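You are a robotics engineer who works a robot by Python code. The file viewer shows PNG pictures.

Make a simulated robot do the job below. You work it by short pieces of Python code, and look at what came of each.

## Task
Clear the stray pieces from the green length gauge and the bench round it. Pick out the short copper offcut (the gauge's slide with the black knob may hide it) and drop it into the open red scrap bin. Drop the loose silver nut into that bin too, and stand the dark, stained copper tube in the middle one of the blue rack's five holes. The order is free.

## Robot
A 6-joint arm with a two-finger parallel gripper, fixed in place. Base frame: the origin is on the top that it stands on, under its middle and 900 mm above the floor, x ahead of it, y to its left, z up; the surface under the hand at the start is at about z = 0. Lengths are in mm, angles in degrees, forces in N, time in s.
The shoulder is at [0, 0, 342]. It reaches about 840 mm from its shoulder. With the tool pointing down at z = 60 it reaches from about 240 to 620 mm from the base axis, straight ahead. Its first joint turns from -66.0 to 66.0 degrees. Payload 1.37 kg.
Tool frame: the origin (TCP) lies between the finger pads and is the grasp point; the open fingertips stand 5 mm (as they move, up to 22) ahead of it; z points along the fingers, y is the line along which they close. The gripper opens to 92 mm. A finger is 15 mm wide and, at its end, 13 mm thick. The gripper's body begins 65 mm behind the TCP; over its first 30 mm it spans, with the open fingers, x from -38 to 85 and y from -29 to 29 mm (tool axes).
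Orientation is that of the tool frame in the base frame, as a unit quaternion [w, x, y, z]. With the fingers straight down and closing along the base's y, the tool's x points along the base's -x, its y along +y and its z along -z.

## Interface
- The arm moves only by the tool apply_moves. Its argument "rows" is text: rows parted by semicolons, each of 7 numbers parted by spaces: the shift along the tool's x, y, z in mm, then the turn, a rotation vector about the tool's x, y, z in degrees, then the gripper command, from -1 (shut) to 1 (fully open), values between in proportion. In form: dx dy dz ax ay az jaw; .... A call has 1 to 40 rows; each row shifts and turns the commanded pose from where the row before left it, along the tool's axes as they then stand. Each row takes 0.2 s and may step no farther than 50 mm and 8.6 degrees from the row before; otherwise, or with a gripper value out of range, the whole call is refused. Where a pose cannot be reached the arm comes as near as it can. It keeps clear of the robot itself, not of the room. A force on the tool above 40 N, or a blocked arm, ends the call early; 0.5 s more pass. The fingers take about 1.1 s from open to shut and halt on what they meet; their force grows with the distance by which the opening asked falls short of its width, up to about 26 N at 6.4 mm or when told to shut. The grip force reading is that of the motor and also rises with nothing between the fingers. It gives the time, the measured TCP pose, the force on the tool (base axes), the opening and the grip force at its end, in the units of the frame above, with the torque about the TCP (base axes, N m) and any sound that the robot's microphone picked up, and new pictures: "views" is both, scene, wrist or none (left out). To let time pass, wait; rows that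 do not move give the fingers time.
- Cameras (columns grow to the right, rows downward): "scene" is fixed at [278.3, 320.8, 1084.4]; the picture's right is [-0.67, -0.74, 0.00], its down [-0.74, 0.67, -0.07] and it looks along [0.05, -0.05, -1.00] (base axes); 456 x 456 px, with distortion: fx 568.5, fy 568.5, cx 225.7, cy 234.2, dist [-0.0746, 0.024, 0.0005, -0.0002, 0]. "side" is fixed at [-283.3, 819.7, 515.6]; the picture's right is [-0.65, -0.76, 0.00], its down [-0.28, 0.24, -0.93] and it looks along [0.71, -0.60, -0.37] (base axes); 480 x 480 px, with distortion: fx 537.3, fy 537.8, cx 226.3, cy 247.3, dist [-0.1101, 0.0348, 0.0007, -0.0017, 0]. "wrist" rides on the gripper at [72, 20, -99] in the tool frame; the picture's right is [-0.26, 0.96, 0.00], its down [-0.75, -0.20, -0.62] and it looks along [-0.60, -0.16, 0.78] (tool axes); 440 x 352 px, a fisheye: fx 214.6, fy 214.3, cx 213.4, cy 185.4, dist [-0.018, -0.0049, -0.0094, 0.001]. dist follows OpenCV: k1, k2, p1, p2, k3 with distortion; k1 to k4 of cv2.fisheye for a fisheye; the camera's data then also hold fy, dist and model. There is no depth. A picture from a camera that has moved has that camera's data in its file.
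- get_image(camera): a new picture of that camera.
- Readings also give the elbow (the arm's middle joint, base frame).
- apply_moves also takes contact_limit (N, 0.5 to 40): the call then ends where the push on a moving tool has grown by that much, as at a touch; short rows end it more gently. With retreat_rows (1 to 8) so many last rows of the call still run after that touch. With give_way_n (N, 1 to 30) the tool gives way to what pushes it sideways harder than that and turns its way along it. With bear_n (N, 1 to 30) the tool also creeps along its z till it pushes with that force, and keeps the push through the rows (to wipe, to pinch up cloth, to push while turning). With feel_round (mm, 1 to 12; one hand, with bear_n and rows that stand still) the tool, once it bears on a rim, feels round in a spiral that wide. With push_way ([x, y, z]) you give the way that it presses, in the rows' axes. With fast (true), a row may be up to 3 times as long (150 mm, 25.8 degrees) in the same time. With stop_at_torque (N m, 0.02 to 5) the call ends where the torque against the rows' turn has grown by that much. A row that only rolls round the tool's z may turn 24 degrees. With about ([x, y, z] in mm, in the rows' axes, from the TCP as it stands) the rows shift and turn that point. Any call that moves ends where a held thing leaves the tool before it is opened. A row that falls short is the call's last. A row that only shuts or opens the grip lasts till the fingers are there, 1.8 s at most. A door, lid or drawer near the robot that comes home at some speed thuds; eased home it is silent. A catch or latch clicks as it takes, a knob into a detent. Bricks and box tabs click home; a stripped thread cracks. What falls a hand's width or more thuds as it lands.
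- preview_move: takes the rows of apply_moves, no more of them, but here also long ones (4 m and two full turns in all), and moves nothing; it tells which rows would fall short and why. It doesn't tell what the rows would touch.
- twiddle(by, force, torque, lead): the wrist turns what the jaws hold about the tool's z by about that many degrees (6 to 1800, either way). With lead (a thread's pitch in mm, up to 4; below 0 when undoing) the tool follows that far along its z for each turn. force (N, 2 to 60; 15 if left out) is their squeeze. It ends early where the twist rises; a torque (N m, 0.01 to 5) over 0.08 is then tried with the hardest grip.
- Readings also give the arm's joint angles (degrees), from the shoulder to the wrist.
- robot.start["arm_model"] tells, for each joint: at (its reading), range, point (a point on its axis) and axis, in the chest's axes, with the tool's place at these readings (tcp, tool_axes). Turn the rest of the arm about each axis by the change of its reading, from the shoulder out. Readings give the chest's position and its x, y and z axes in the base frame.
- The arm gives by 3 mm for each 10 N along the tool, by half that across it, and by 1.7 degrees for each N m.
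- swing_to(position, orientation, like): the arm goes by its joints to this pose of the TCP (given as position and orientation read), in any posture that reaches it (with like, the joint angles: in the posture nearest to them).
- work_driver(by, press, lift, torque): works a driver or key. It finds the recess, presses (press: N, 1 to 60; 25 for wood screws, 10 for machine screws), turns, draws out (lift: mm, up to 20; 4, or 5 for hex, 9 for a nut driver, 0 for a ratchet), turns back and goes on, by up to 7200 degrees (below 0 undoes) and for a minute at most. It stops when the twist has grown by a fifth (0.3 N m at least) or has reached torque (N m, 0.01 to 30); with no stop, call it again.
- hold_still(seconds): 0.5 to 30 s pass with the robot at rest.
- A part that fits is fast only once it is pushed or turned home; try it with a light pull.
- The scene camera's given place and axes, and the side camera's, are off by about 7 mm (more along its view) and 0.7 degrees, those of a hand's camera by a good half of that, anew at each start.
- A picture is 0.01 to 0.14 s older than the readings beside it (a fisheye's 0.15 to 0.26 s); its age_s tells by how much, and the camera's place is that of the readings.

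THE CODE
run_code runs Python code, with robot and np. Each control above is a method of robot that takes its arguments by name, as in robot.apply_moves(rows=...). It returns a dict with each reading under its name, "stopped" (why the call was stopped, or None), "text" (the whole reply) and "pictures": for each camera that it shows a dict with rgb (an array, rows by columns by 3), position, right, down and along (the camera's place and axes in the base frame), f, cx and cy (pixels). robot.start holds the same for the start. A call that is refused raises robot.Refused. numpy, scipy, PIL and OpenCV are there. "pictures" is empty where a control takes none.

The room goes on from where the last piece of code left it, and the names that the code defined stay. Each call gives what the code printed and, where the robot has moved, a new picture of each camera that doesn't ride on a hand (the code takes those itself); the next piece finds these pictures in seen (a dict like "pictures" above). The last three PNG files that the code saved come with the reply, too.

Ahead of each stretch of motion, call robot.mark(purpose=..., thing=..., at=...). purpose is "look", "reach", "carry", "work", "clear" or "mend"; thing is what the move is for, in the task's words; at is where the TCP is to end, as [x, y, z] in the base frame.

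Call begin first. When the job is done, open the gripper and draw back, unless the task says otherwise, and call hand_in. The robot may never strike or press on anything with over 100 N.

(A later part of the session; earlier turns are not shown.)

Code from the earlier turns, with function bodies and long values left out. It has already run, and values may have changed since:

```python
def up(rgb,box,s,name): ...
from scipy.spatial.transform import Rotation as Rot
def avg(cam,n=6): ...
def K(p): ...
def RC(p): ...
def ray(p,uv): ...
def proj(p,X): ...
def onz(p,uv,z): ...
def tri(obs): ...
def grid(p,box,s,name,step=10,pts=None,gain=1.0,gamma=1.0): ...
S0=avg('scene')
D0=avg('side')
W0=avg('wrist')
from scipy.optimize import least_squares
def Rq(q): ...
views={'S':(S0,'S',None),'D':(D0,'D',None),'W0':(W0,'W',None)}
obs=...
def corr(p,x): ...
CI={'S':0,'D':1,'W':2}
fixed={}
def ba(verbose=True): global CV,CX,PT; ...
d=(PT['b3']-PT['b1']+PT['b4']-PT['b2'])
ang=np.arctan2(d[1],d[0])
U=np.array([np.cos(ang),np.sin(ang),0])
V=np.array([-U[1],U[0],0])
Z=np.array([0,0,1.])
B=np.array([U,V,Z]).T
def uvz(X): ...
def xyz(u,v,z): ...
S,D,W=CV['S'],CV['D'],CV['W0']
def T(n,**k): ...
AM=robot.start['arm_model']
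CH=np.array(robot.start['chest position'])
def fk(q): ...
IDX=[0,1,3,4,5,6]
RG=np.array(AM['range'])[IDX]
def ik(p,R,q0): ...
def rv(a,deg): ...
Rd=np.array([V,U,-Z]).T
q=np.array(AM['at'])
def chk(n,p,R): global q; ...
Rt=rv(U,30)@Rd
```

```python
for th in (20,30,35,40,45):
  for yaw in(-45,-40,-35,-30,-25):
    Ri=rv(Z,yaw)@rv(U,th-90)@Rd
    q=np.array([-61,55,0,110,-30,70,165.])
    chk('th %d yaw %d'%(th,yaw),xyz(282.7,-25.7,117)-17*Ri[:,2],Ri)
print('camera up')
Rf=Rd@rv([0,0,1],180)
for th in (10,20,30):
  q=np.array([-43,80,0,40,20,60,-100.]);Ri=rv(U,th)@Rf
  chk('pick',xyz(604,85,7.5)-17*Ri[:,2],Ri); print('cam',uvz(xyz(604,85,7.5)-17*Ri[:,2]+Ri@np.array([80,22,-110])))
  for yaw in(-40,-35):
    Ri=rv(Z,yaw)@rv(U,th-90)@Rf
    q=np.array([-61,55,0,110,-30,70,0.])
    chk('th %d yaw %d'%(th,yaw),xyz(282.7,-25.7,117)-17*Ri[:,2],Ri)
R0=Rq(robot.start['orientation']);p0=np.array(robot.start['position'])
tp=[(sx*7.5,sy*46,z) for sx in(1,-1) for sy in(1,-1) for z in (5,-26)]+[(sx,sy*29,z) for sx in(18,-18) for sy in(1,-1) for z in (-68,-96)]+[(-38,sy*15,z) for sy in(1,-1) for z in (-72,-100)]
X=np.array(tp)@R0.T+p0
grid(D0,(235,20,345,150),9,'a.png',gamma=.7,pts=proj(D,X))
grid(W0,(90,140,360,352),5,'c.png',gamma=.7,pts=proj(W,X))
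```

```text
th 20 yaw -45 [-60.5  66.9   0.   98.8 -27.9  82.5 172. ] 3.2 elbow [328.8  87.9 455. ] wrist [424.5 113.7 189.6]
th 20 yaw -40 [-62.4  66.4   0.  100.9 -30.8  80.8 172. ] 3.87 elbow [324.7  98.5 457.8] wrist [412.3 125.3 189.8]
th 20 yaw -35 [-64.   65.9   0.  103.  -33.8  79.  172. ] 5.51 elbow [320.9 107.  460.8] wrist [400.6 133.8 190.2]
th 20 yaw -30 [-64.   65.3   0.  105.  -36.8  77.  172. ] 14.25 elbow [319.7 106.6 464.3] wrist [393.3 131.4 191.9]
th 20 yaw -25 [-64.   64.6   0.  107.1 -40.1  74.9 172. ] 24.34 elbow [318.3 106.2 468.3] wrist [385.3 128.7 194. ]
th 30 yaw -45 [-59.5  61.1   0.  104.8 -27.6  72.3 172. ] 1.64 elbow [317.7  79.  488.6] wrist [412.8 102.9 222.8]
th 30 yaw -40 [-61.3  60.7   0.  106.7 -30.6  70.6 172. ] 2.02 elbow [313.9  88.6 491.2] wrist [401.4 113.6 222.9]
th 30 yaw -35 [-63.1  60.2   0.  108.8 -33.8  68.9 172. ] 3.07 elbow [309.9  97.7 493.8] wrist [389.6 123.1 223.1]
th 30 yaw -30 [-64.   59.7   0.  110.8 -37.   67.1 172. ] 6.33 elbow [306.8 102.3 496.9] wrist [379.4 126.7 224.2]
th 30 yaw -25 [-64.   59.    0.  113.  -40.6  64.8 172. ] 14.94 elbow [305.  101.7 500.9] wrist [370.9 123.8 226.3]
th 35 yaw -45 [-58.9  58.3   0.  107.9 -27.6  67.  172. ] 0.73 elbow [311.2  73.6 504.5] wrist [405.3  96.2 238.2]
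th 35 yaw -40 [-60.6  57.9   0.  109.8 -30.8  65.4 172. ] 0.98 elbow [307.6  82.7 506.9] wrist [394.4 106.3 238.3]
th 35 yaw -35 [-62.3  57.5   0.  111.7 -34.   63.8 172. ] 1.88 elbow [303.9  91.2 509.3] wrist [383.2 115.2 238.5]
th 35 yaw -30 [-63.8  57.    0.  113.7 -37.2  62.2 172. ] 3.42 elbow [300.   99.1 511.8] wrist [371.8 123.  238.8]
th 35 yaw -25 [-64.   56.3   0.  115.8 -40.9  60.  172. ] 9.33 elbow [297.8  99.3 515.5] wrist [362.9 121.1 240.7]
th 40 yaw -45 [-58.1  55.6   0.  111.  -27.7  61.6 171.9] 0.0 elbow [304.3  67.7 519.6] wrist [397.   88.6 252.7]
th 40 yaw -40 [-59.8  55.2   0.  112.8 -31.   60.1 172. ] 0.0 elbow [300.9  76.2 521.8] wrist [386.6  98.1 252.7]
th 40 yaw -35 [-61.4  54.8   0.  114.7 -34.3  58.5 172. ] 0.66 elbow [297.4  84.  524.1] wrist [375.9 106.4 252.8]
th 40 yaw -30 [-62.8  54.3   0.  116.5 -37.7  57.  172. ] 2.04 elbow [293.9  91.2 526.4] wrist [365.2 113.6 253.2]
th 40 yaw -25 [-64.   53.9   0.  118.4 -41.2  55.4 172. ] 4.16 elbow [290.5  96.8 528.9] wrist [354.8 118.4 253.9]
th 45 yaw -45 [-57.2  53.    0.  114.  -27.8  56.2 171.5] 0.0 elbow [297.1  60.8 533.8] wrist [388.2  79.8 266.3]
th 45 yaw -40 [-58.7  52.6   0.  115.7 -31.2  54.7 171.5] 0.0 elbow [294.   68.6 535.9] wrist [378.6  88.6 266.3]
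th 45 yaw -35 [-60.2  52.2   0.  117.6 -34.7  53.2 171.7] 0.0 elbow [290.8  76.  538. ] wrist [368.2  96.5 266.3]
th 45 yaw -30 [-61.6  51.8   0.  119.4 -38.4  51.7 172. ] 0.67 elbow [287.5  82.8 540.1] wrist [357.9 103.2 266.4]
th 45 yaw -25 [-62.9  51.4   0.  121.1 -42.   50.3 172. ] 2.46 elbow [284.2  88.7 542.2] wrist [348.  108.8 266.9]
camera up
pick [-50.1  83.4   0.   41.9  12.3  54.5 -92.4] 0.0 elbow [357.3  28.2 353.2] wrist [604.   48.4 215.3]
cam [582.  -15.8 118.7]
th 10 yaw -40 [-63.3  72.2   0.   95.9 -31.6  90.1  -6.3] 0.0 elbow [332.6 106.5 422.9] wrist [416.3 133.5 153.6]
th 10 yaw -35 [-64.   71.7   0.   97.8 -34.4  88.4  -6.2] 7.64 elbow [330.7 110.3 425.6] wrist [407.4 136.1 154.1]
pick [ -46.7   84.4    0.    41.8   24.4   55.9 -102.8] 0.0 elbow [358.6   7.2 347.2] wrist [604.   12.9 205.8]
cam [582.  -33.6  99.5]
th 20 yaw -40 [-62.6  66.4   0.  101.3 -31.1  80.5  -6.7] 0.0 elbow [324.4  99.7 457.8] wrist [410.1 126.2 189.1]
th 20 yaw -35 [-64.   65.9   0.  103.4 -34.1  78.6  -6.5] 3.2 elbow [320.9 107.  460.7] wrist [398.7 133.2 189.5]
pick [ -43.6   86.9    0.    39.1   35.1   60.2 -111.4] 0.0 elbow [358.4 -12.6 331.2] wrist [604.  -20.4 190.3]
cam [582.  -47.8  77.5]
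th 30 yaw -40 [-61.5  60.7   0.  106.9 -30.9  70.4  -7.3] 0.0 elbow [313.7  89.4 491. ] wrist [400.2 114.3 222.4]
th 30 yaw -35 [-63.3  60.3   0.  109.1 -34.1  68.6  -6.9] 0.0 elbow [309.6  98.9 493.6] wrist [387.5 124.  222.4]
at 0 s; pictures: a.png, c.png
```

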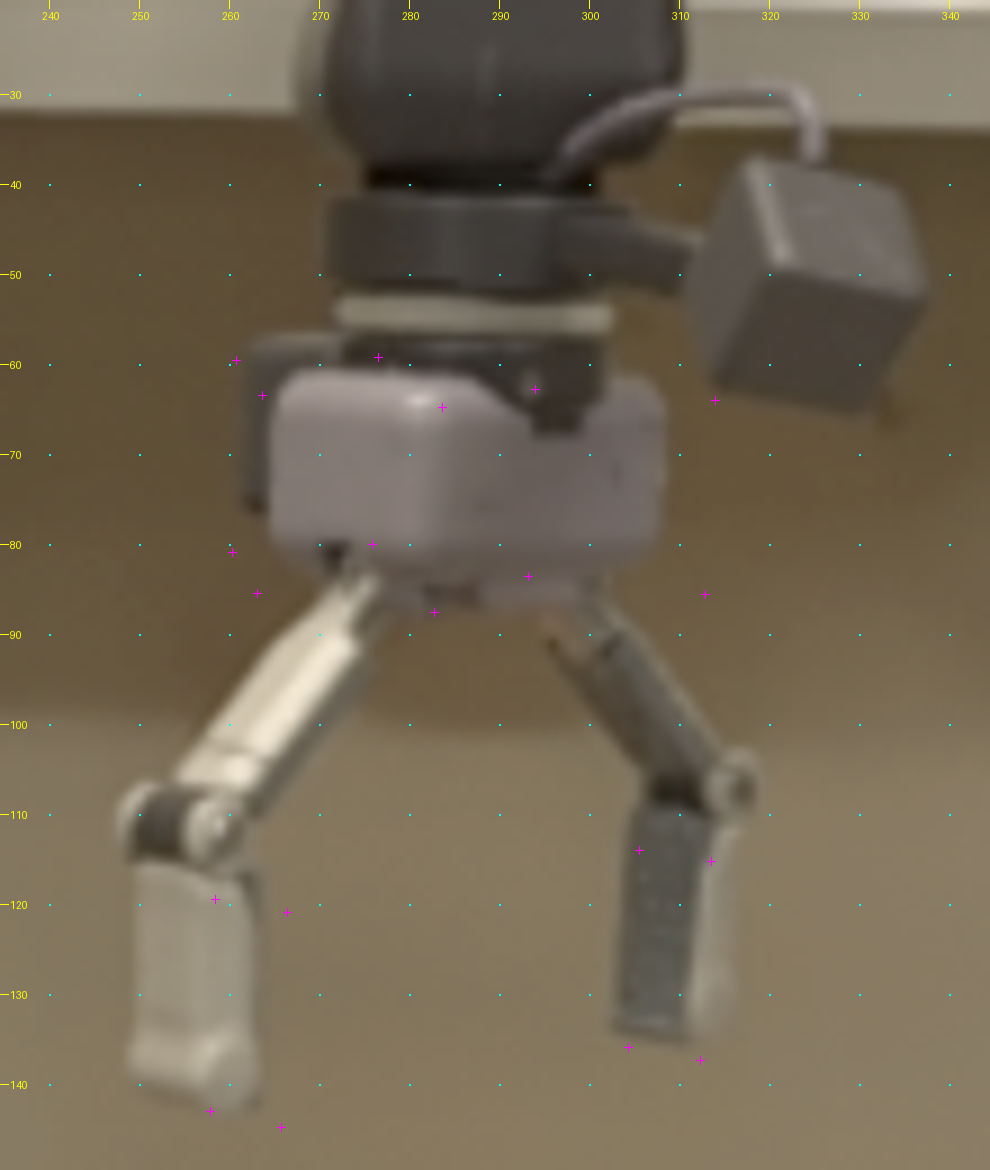

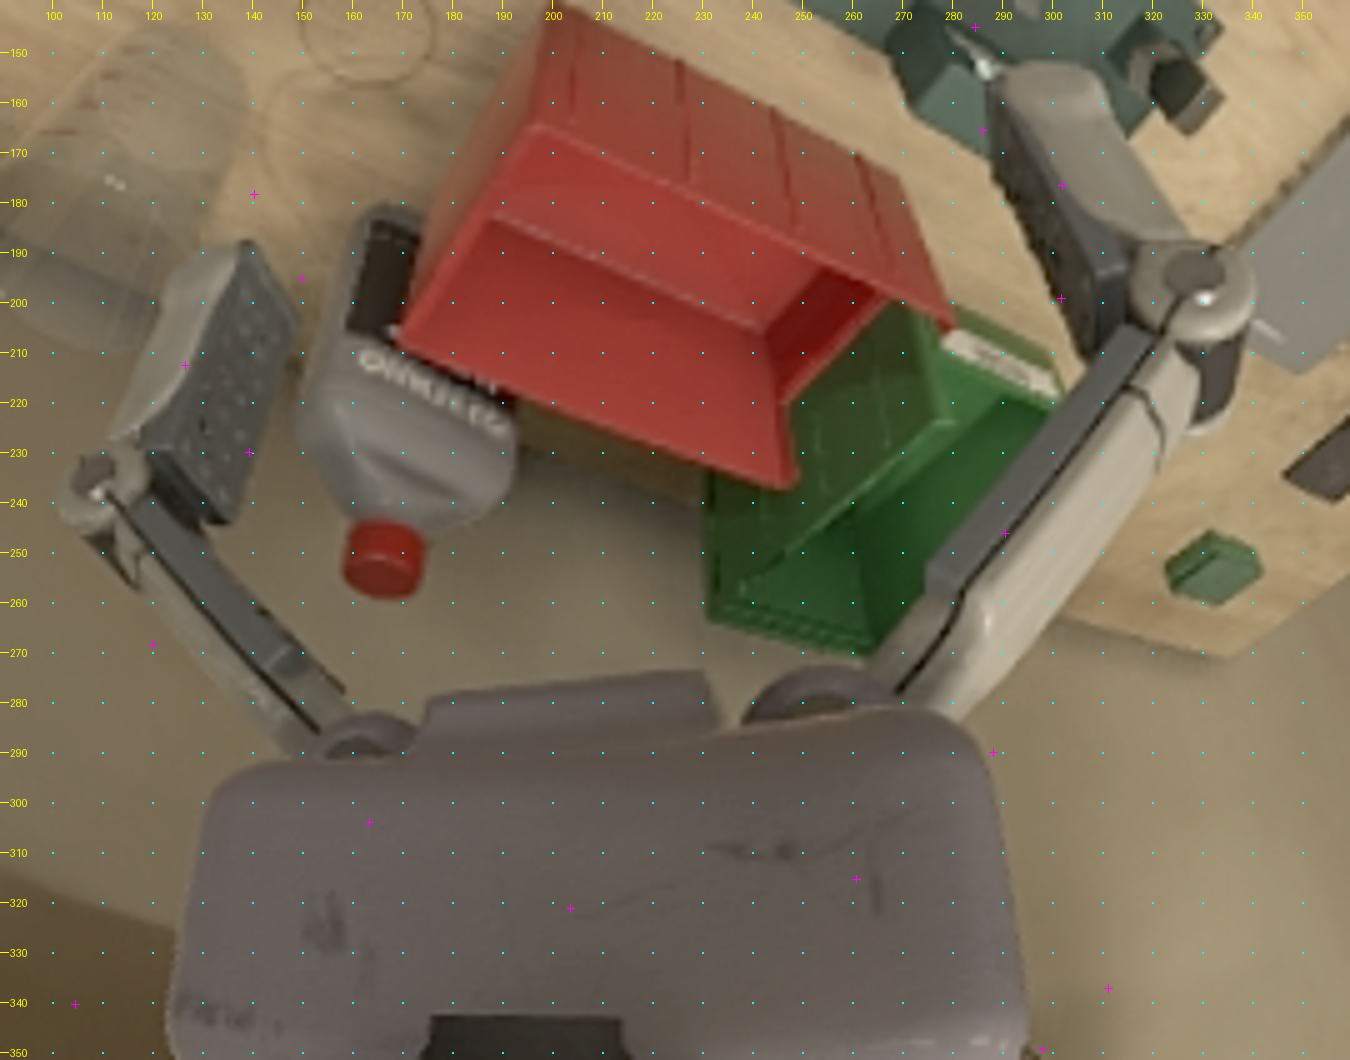

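```python
from scipy.interpolate import BSpline
cur=dict(p=p0.copy(),R=R0.copy(),w=92.0); last=robot.start
def jaw(w): return float(np.clip(w/46-1,-1,1))
def path(ctrl,vmax=40,amax=7.0,nmin=2,wfrac=(0,.7),w=None,ease=3):
    """ctrl: list of (p,R) control poses; smooth B-spline from the current pose"""
    Ps=np.array([cur['p']]+[c[0] for c in ctrl]);Rs=[cur['R']]+[c[1] for c in ctrl]
    rs=np.array([Rot.from_matrix(R@Rs[0].T).as_rotvec() for R in Rs])
    n=len(Ps);k=min(2,n-1);t=np.r_[[0]*k,np.linspace(0,1,n-k+1),[1]*k]
    sp=BSpline(t,np.c_[Ps,rs],k);s=np.linspace(0,1,1001);Y=sp(s)
    dl=np.maximum(np.linalg.norm(np.diff(Y[:,:3],axis=0),axis=1)/vmax,np.degrees(np.linalg.norm(np.diff(Y[:,3:],axis=0),axis=1))/amax)+1e-9
    L=np.r_[0,np.cumsum(dl)];N=nmin
    while True:
        i=np.arange(N);sv=np.minimum(1,np.minimum(i+.6,N-i-.4)/ease) if ease else np.ones(N)
        if sv.sum()>=L[-1]: break
        N+=1
    Y=sp(np.interp(np.cumsum(sv)/sv.sum()*L[-1],L,s))
    w1=cur['w'] if w is None else w
    return [(y[:3],Rot.from_rotvec(y[3:]).as_matrix()@Rs[0],cur['w']+(w1-cur['w'])*np.clip(((j+1)/N-wfrac[0])/(wfrac[1]-wfrac[0]),0,1)) for j,y in enumerate(Y)]
def torows(poses):
    p,R=cur['p'],cur['R'];out=[]
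    for p1,R1,w in poses:
        d=R.T@(p1-p);a=np.degrees(Rot.from_matrix(R.T@R1).as_rotvec())
        out.append(' '.join('%.3f'%x for x in [*d,*a,jaw(w)]));p,R=p1,R1
    return '; '.join(out)
def run(poses,**k):
    global last
    r=robot.apply_moves(rows=torows(poses),**k);last=r
    pm=np.array(r['position']);Rm=Rq(r['orientation'])
    print(len(poses),'rows; stopped:',r['stopped'],'| uvz',uvz(pm),'err',uvz(pm-poses[-1][0]),'rot err',np.degrees(Rot.from_matrix(Rm@poses[-1][1].T).as_rotvec()@B).round(2))
    print(r['text'])
    if r['stopped']: cur.update(p=pm,R=Rm,w=poses[-1][2])
    else: cur.update(p=poses[-1][0],R=poses[-1][1],w=poses[-1][2])
    return r
def prev(poses): print(robot.preview_move(rows=torows(poses))['text'])
tgt=xyz(493.3,-20.4,80)
ps=path([(xyz(485,-17,200),Rd),(tgt,Rd)],w=36)
prev(ps)
robot.mark(purpose='reach',thing='loose silver nut',at=xyz(493.3,-20.4,37).round(1).tolist())
r=run(ps)
W1=avg('wrist');S1=avg('scene');D1=avg('side');st1=r
grid(W1,(0,0,440,352),3,'c.png',step=20)
grid(D1,(130,220,260,380),8,'b.png')
```

```text
every row is in reach
12 rows; stopped: None | uvz [494.7 -20.8  80.7] err [ 1.4 -0.4  0.7] rot err [ 0.26 -0.02  0.28]
time_s: 2.9
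position: [362.1, 337.7, 80.7]
orientation: [-0.002, 0.377, 0.926, 0.001]
force: [0.3, -0.9, -0.1]
wrist_torque: [-0.01, 0.0, 0.0]
grip_width: 35.6
grasp_force: 0.1
joint angles: [-43.0, 59.1, 0.0, 89.7, 0.4, 31.2, 86.9]
elbow: [235.6, 220.8, 500.2]
joints allow a turn about the tool's z of: [80.0, -260.0]
chest position: [0.2, -1.6, 342.3]
chest axes: [[1.0, 0.0, 0.0], [0.0, 1.0, 0.0], [0.0, 0.0, 1.0]]
at 3 s; pictures: scene, side, c.png, b.png
```

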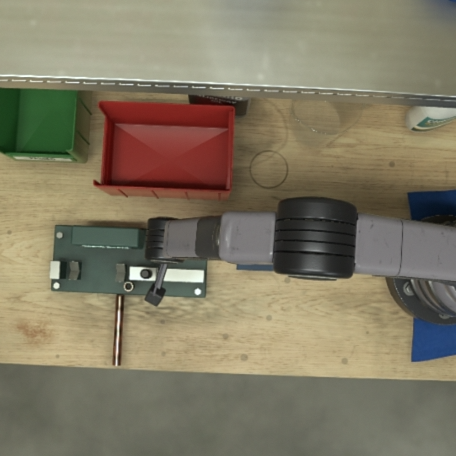

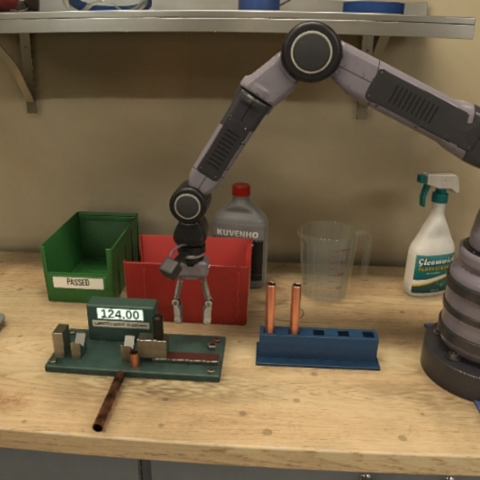

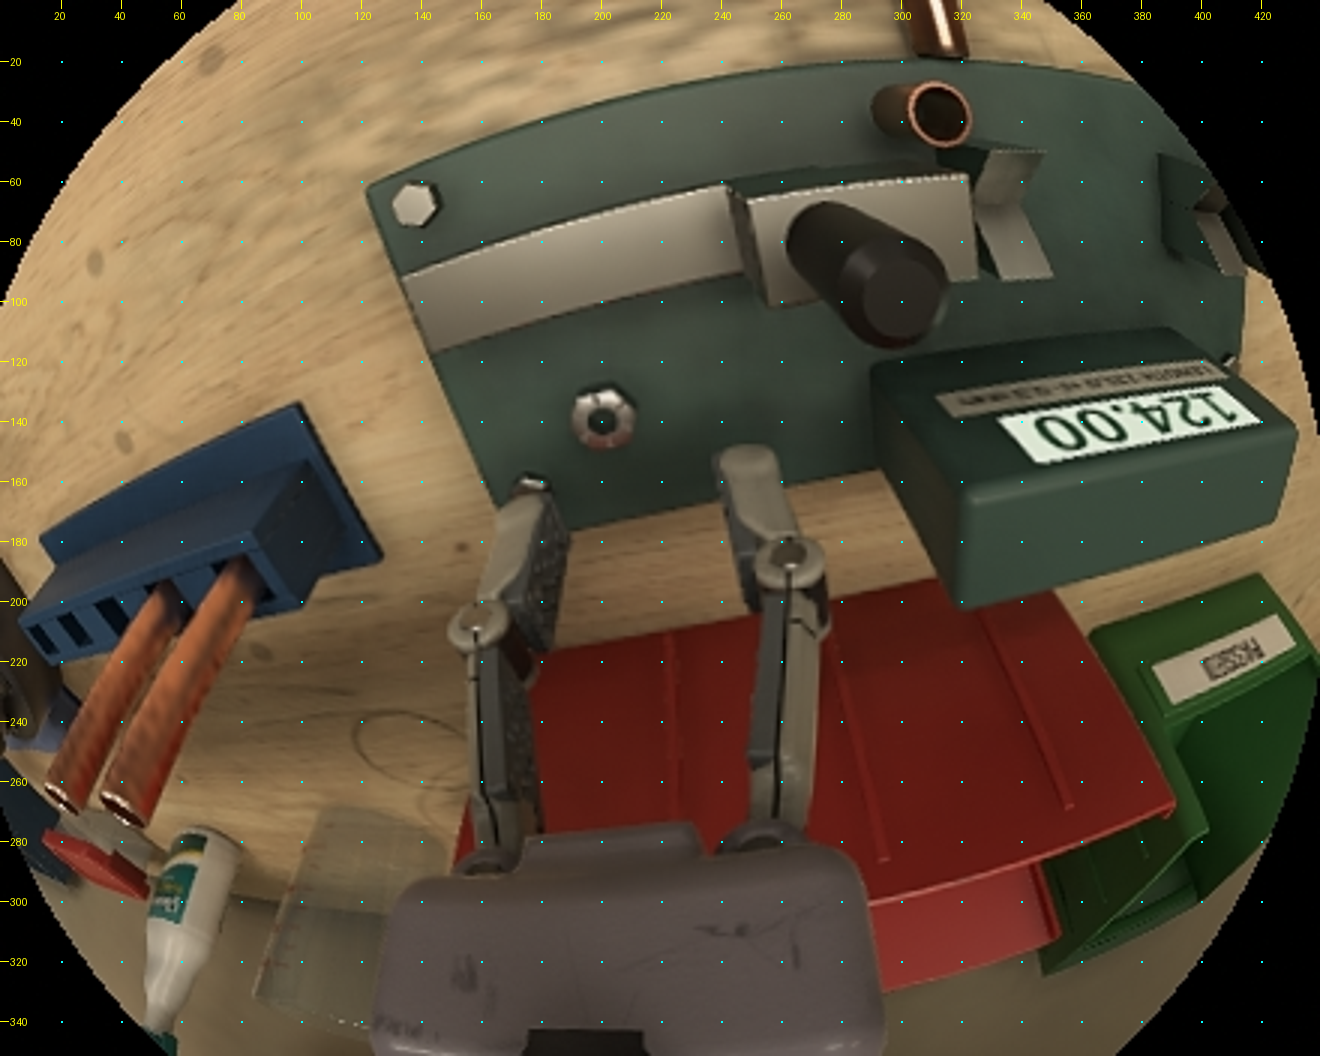

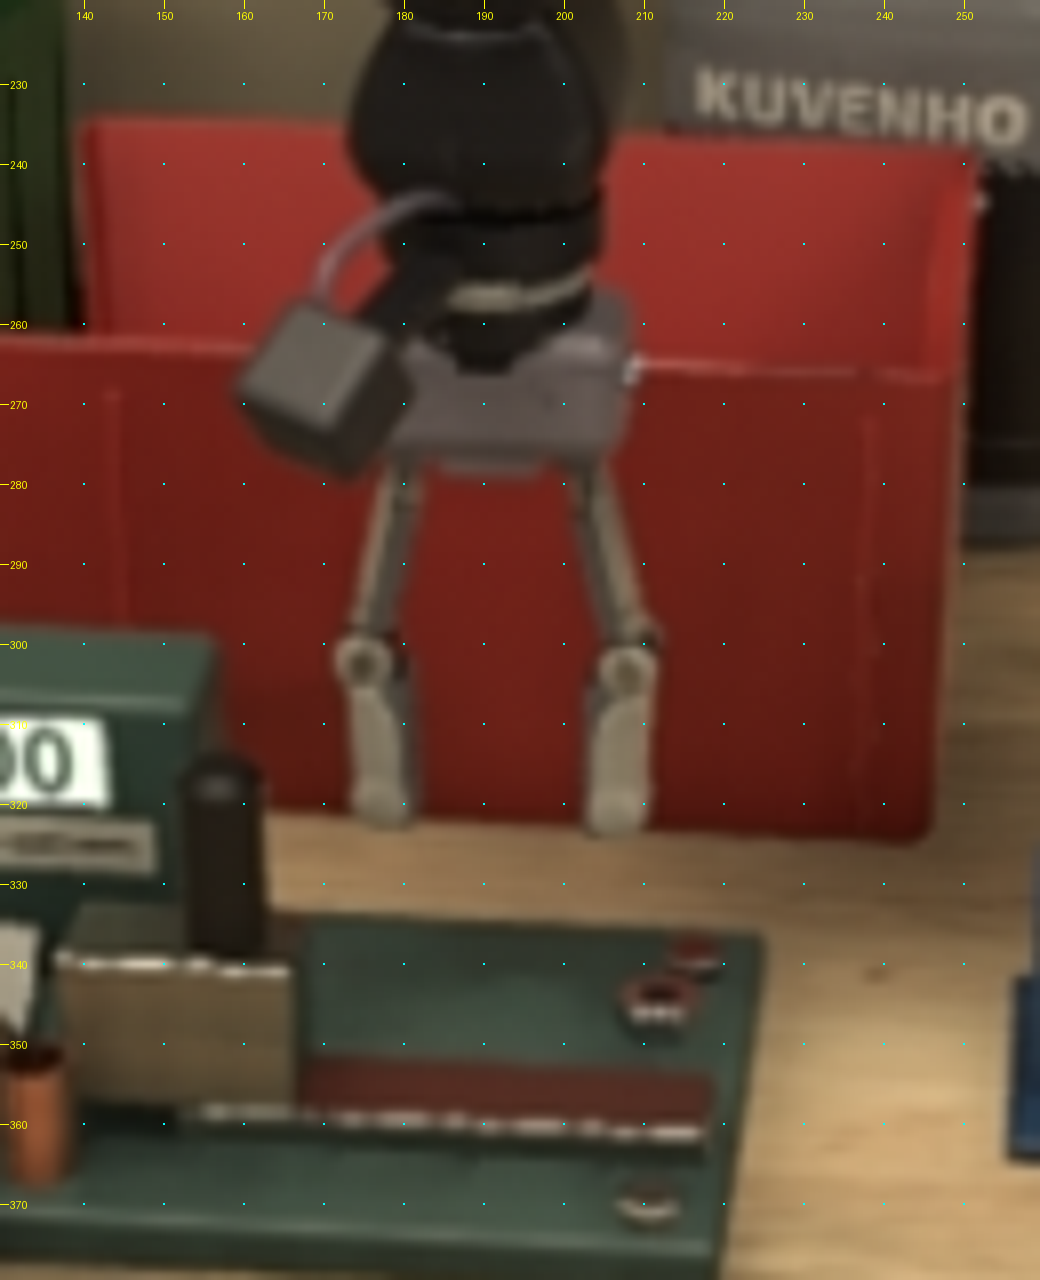

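```python
W1=avg('wrist');S1=avg('scene');D1=avg('side')
Wc=corr(W1,CX[2])
names=['nut','b1','b2','off','knob','t1','t2','h3','h4','h5','sH','sG','sR','sE','sF','sC']
pp=proj(Wc,[PT[n] for n in names]);print(dict(zip(names,pp.round(1).tolist())))
grid(W1,(110,10,350,200),6,'a.png',pts=pp,gamma=.8)
grid(W1,(0,60,170,290),6,'b.png',pts=pp,gamma=.7)
grid(D1,(160,290,235,380),12,'c.png',gamma=.8)
print(uvz(onz(Wc,(200.3,139.7),22)),uvz(onz(D,(212,343.6),22)))
```

```text
{'nut': [209.5, 135.8], 'b1': [139.9, 64.1], 'b2': [178.4, 163.2], 'off': [316.4, 33.5], 'knob': [303.4, 90.5], 't1': [39.8, 269.5], 't2': [20.4, 265.9], 'h3': [38.8, 204.6], 'h4': [24.7, 209.1], 'h5': [14.1, 212.7], 'sH': [155.3, 180.6], 'sG': [87.2, 216.6], 'sR': [140.2, 250.5], 'sE': [31.2, 84.9], 'sF': [40.6, 145.9], 'sC': [70.7, 16.4]}
[485.  -21.8  22. ] [463.4 -17.   22. ]
at 3 s; pictures: a.png, b.png, c.png
```

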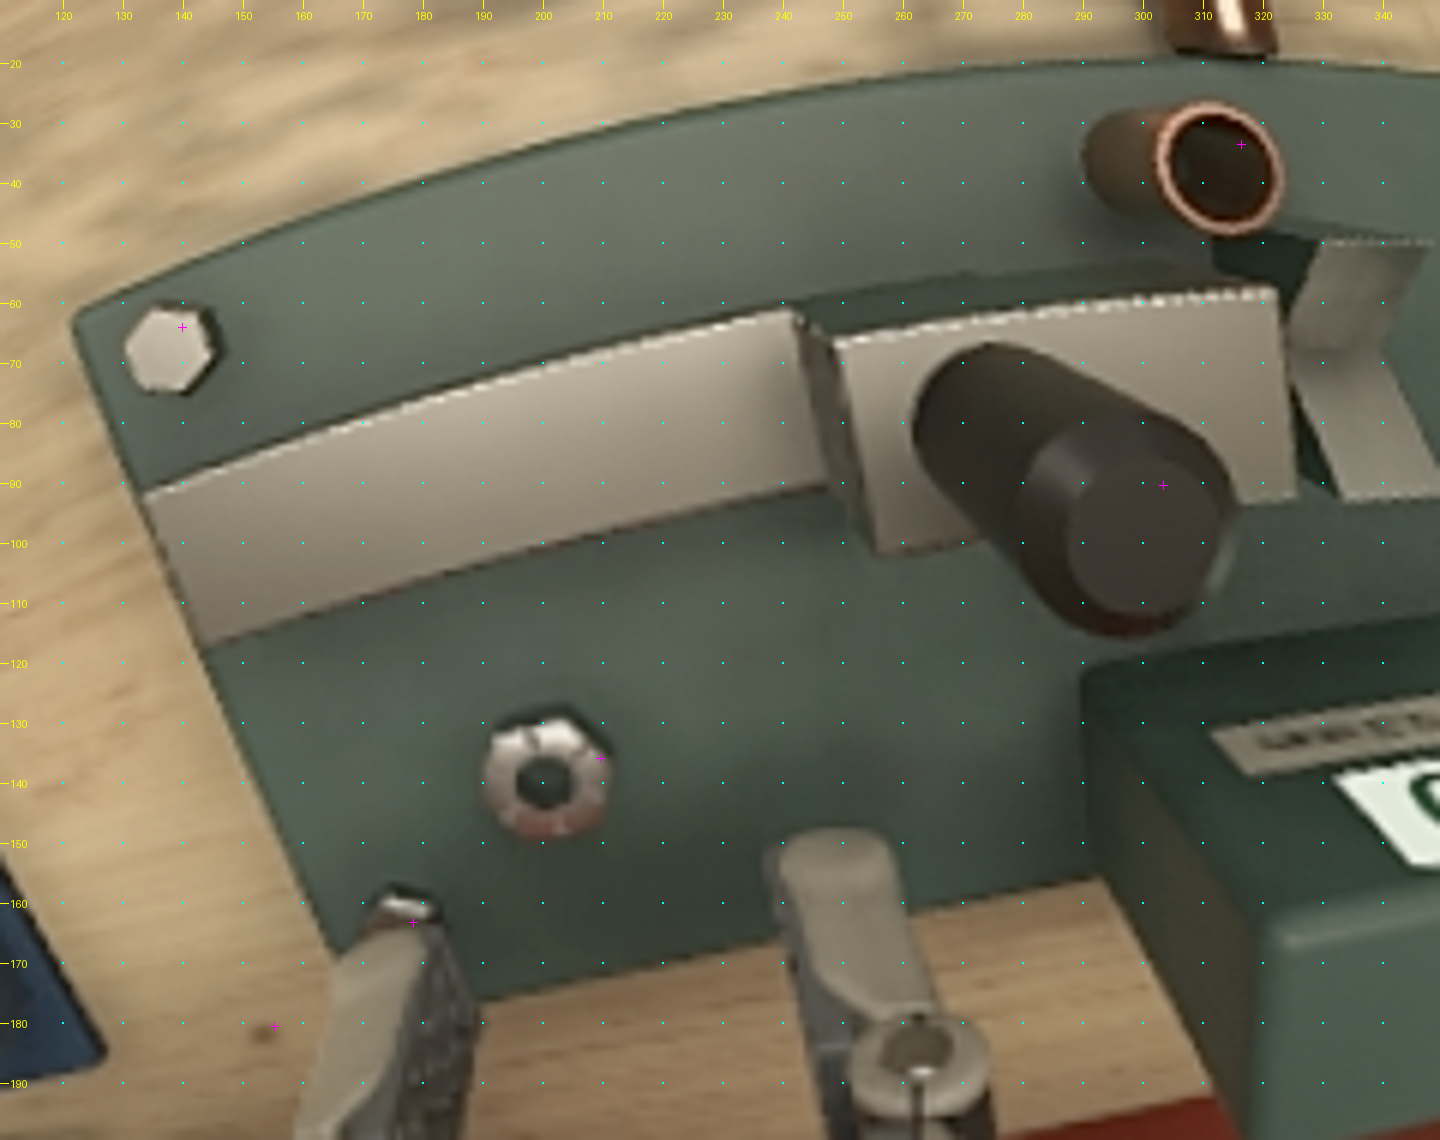

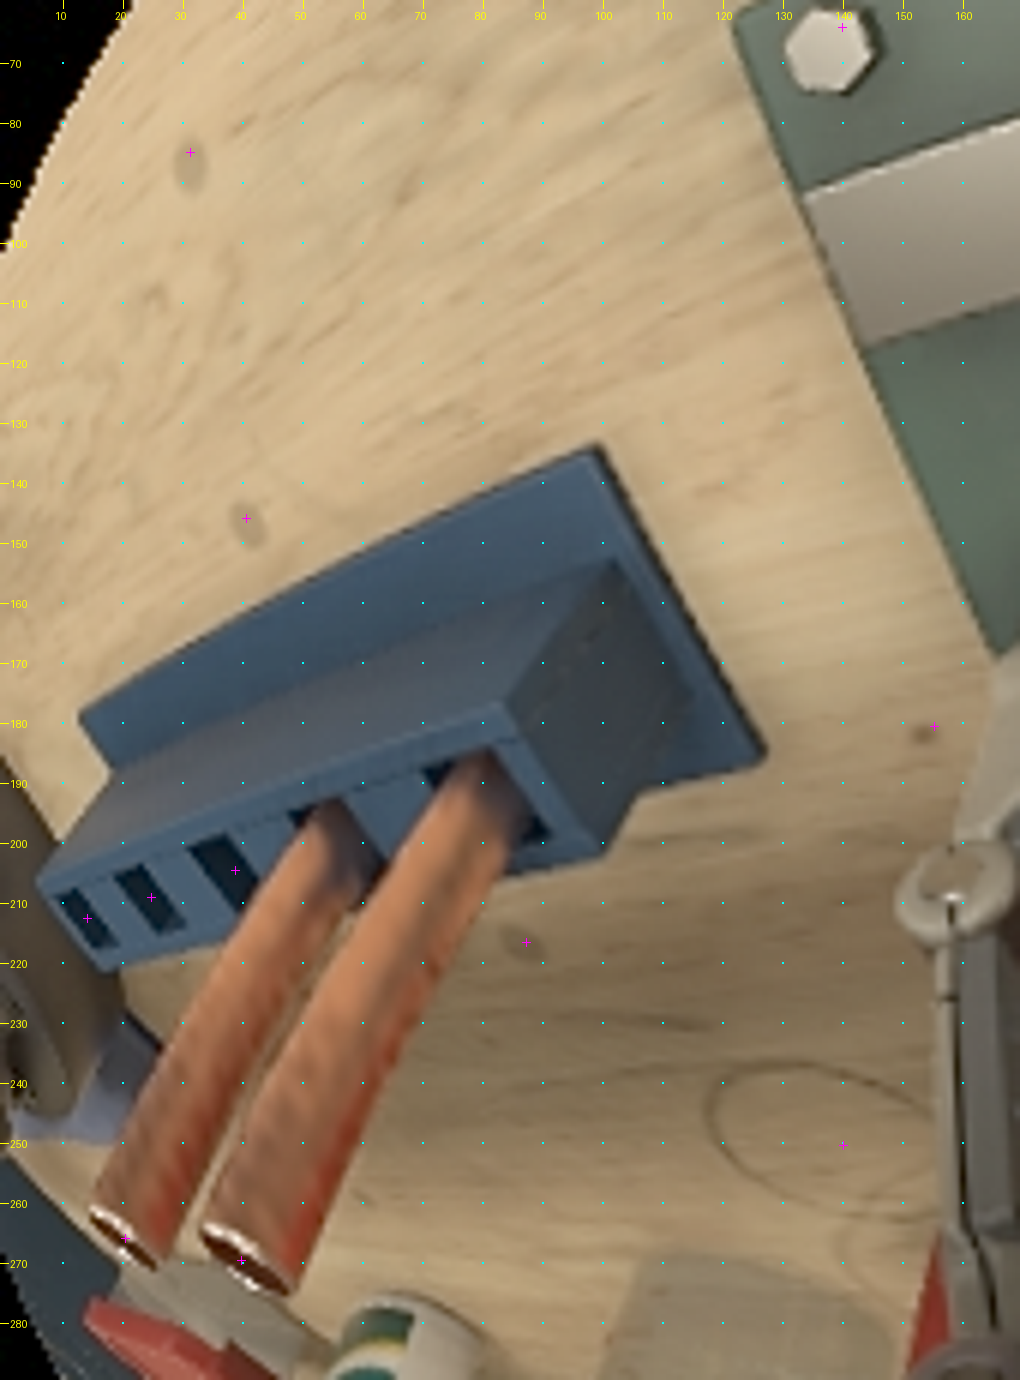

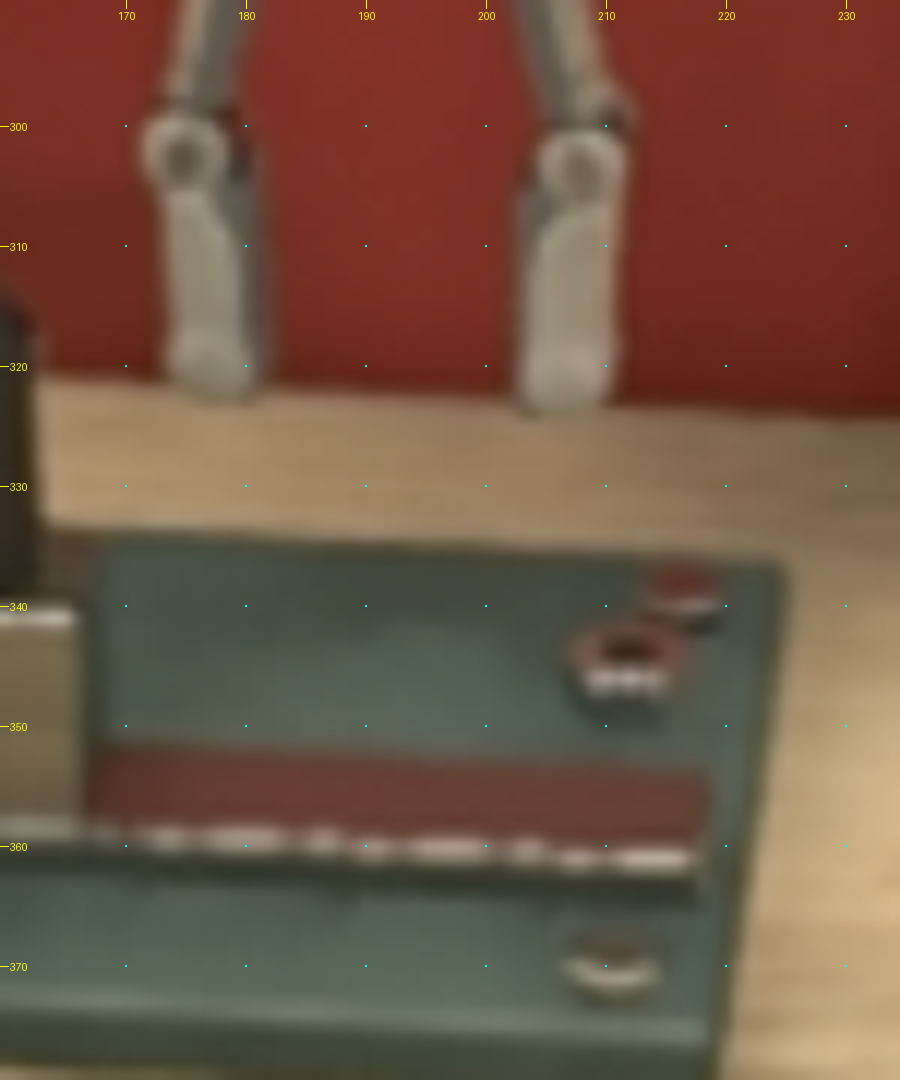

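```python
print(W1['age_s'],D1['age_s'])
r=robot.hold_still(seconds=0.5);print(r['text']);st1=r
W1=avg('wrist');S1=avg('scene');D1=avg('side')
Wc=corr(W1,CX[2])
pp=proj(Wc,[PT[n] for n in names]);print(dict(zip(names,pp.round(1).tolist())))
grid(W1,(110,10,350,200),6,'a.png',pts=pp,gamma=.8)
grid(W1,(0,60,170,290),6,'b.png',pts=pp,gamma=.7)
grid(D1,(160,290,235,380),12,'c.png',gamma=.8)
```

```text
0.166 0.036
time_s: 3.4
position: [362.1, 337.9, 81.1]
orientation: [-0.002, 0.377, 0.926, 0.001]
force: [0.2, 0.4, 0.4]
mean force: [0.23, 0.18, 0.0]
wrist_torque: [0.0, 0.01, 0.02]
grip_width: 35.6
grasp_force: 0.1
joint angles: [-43.0, 59.1, 0.0, 89.8, 0.4, 31.2, 86.9]
elbow: [237.3, 220.7, 500.4]
chest position: [0.2, -1.6, 342.3]
chest axes: [[1.0, 0.0, 0.0], [0.0, 1.0, 0.0], [0.0, 0.0, 1.0]]
{'nut': [209.5, 135.7], 'b1': [140.0, 64.1], 'b2': [178.4, 163.1], 'off': [316.2, 33.6], 'knob': [303.1, 90.4], 't1': [40.0, 269.2], 't2': [20.5, 265.7], 'h3': [38.8, 204.5], 'h4': [24.8, 208.9], 'h5': [14.1, 212.5], 'sH': [155.2, 180.5], 'sG': [87.2, 216.5], 'sR': [140.1, 250.3], 'sE': [31.3, 84.9], 'sF': [40.7, 145.8], 'sC': [70.9, 16.4]}
at 3 s; pictures: scene, side, a.png, b.png, c.png
```

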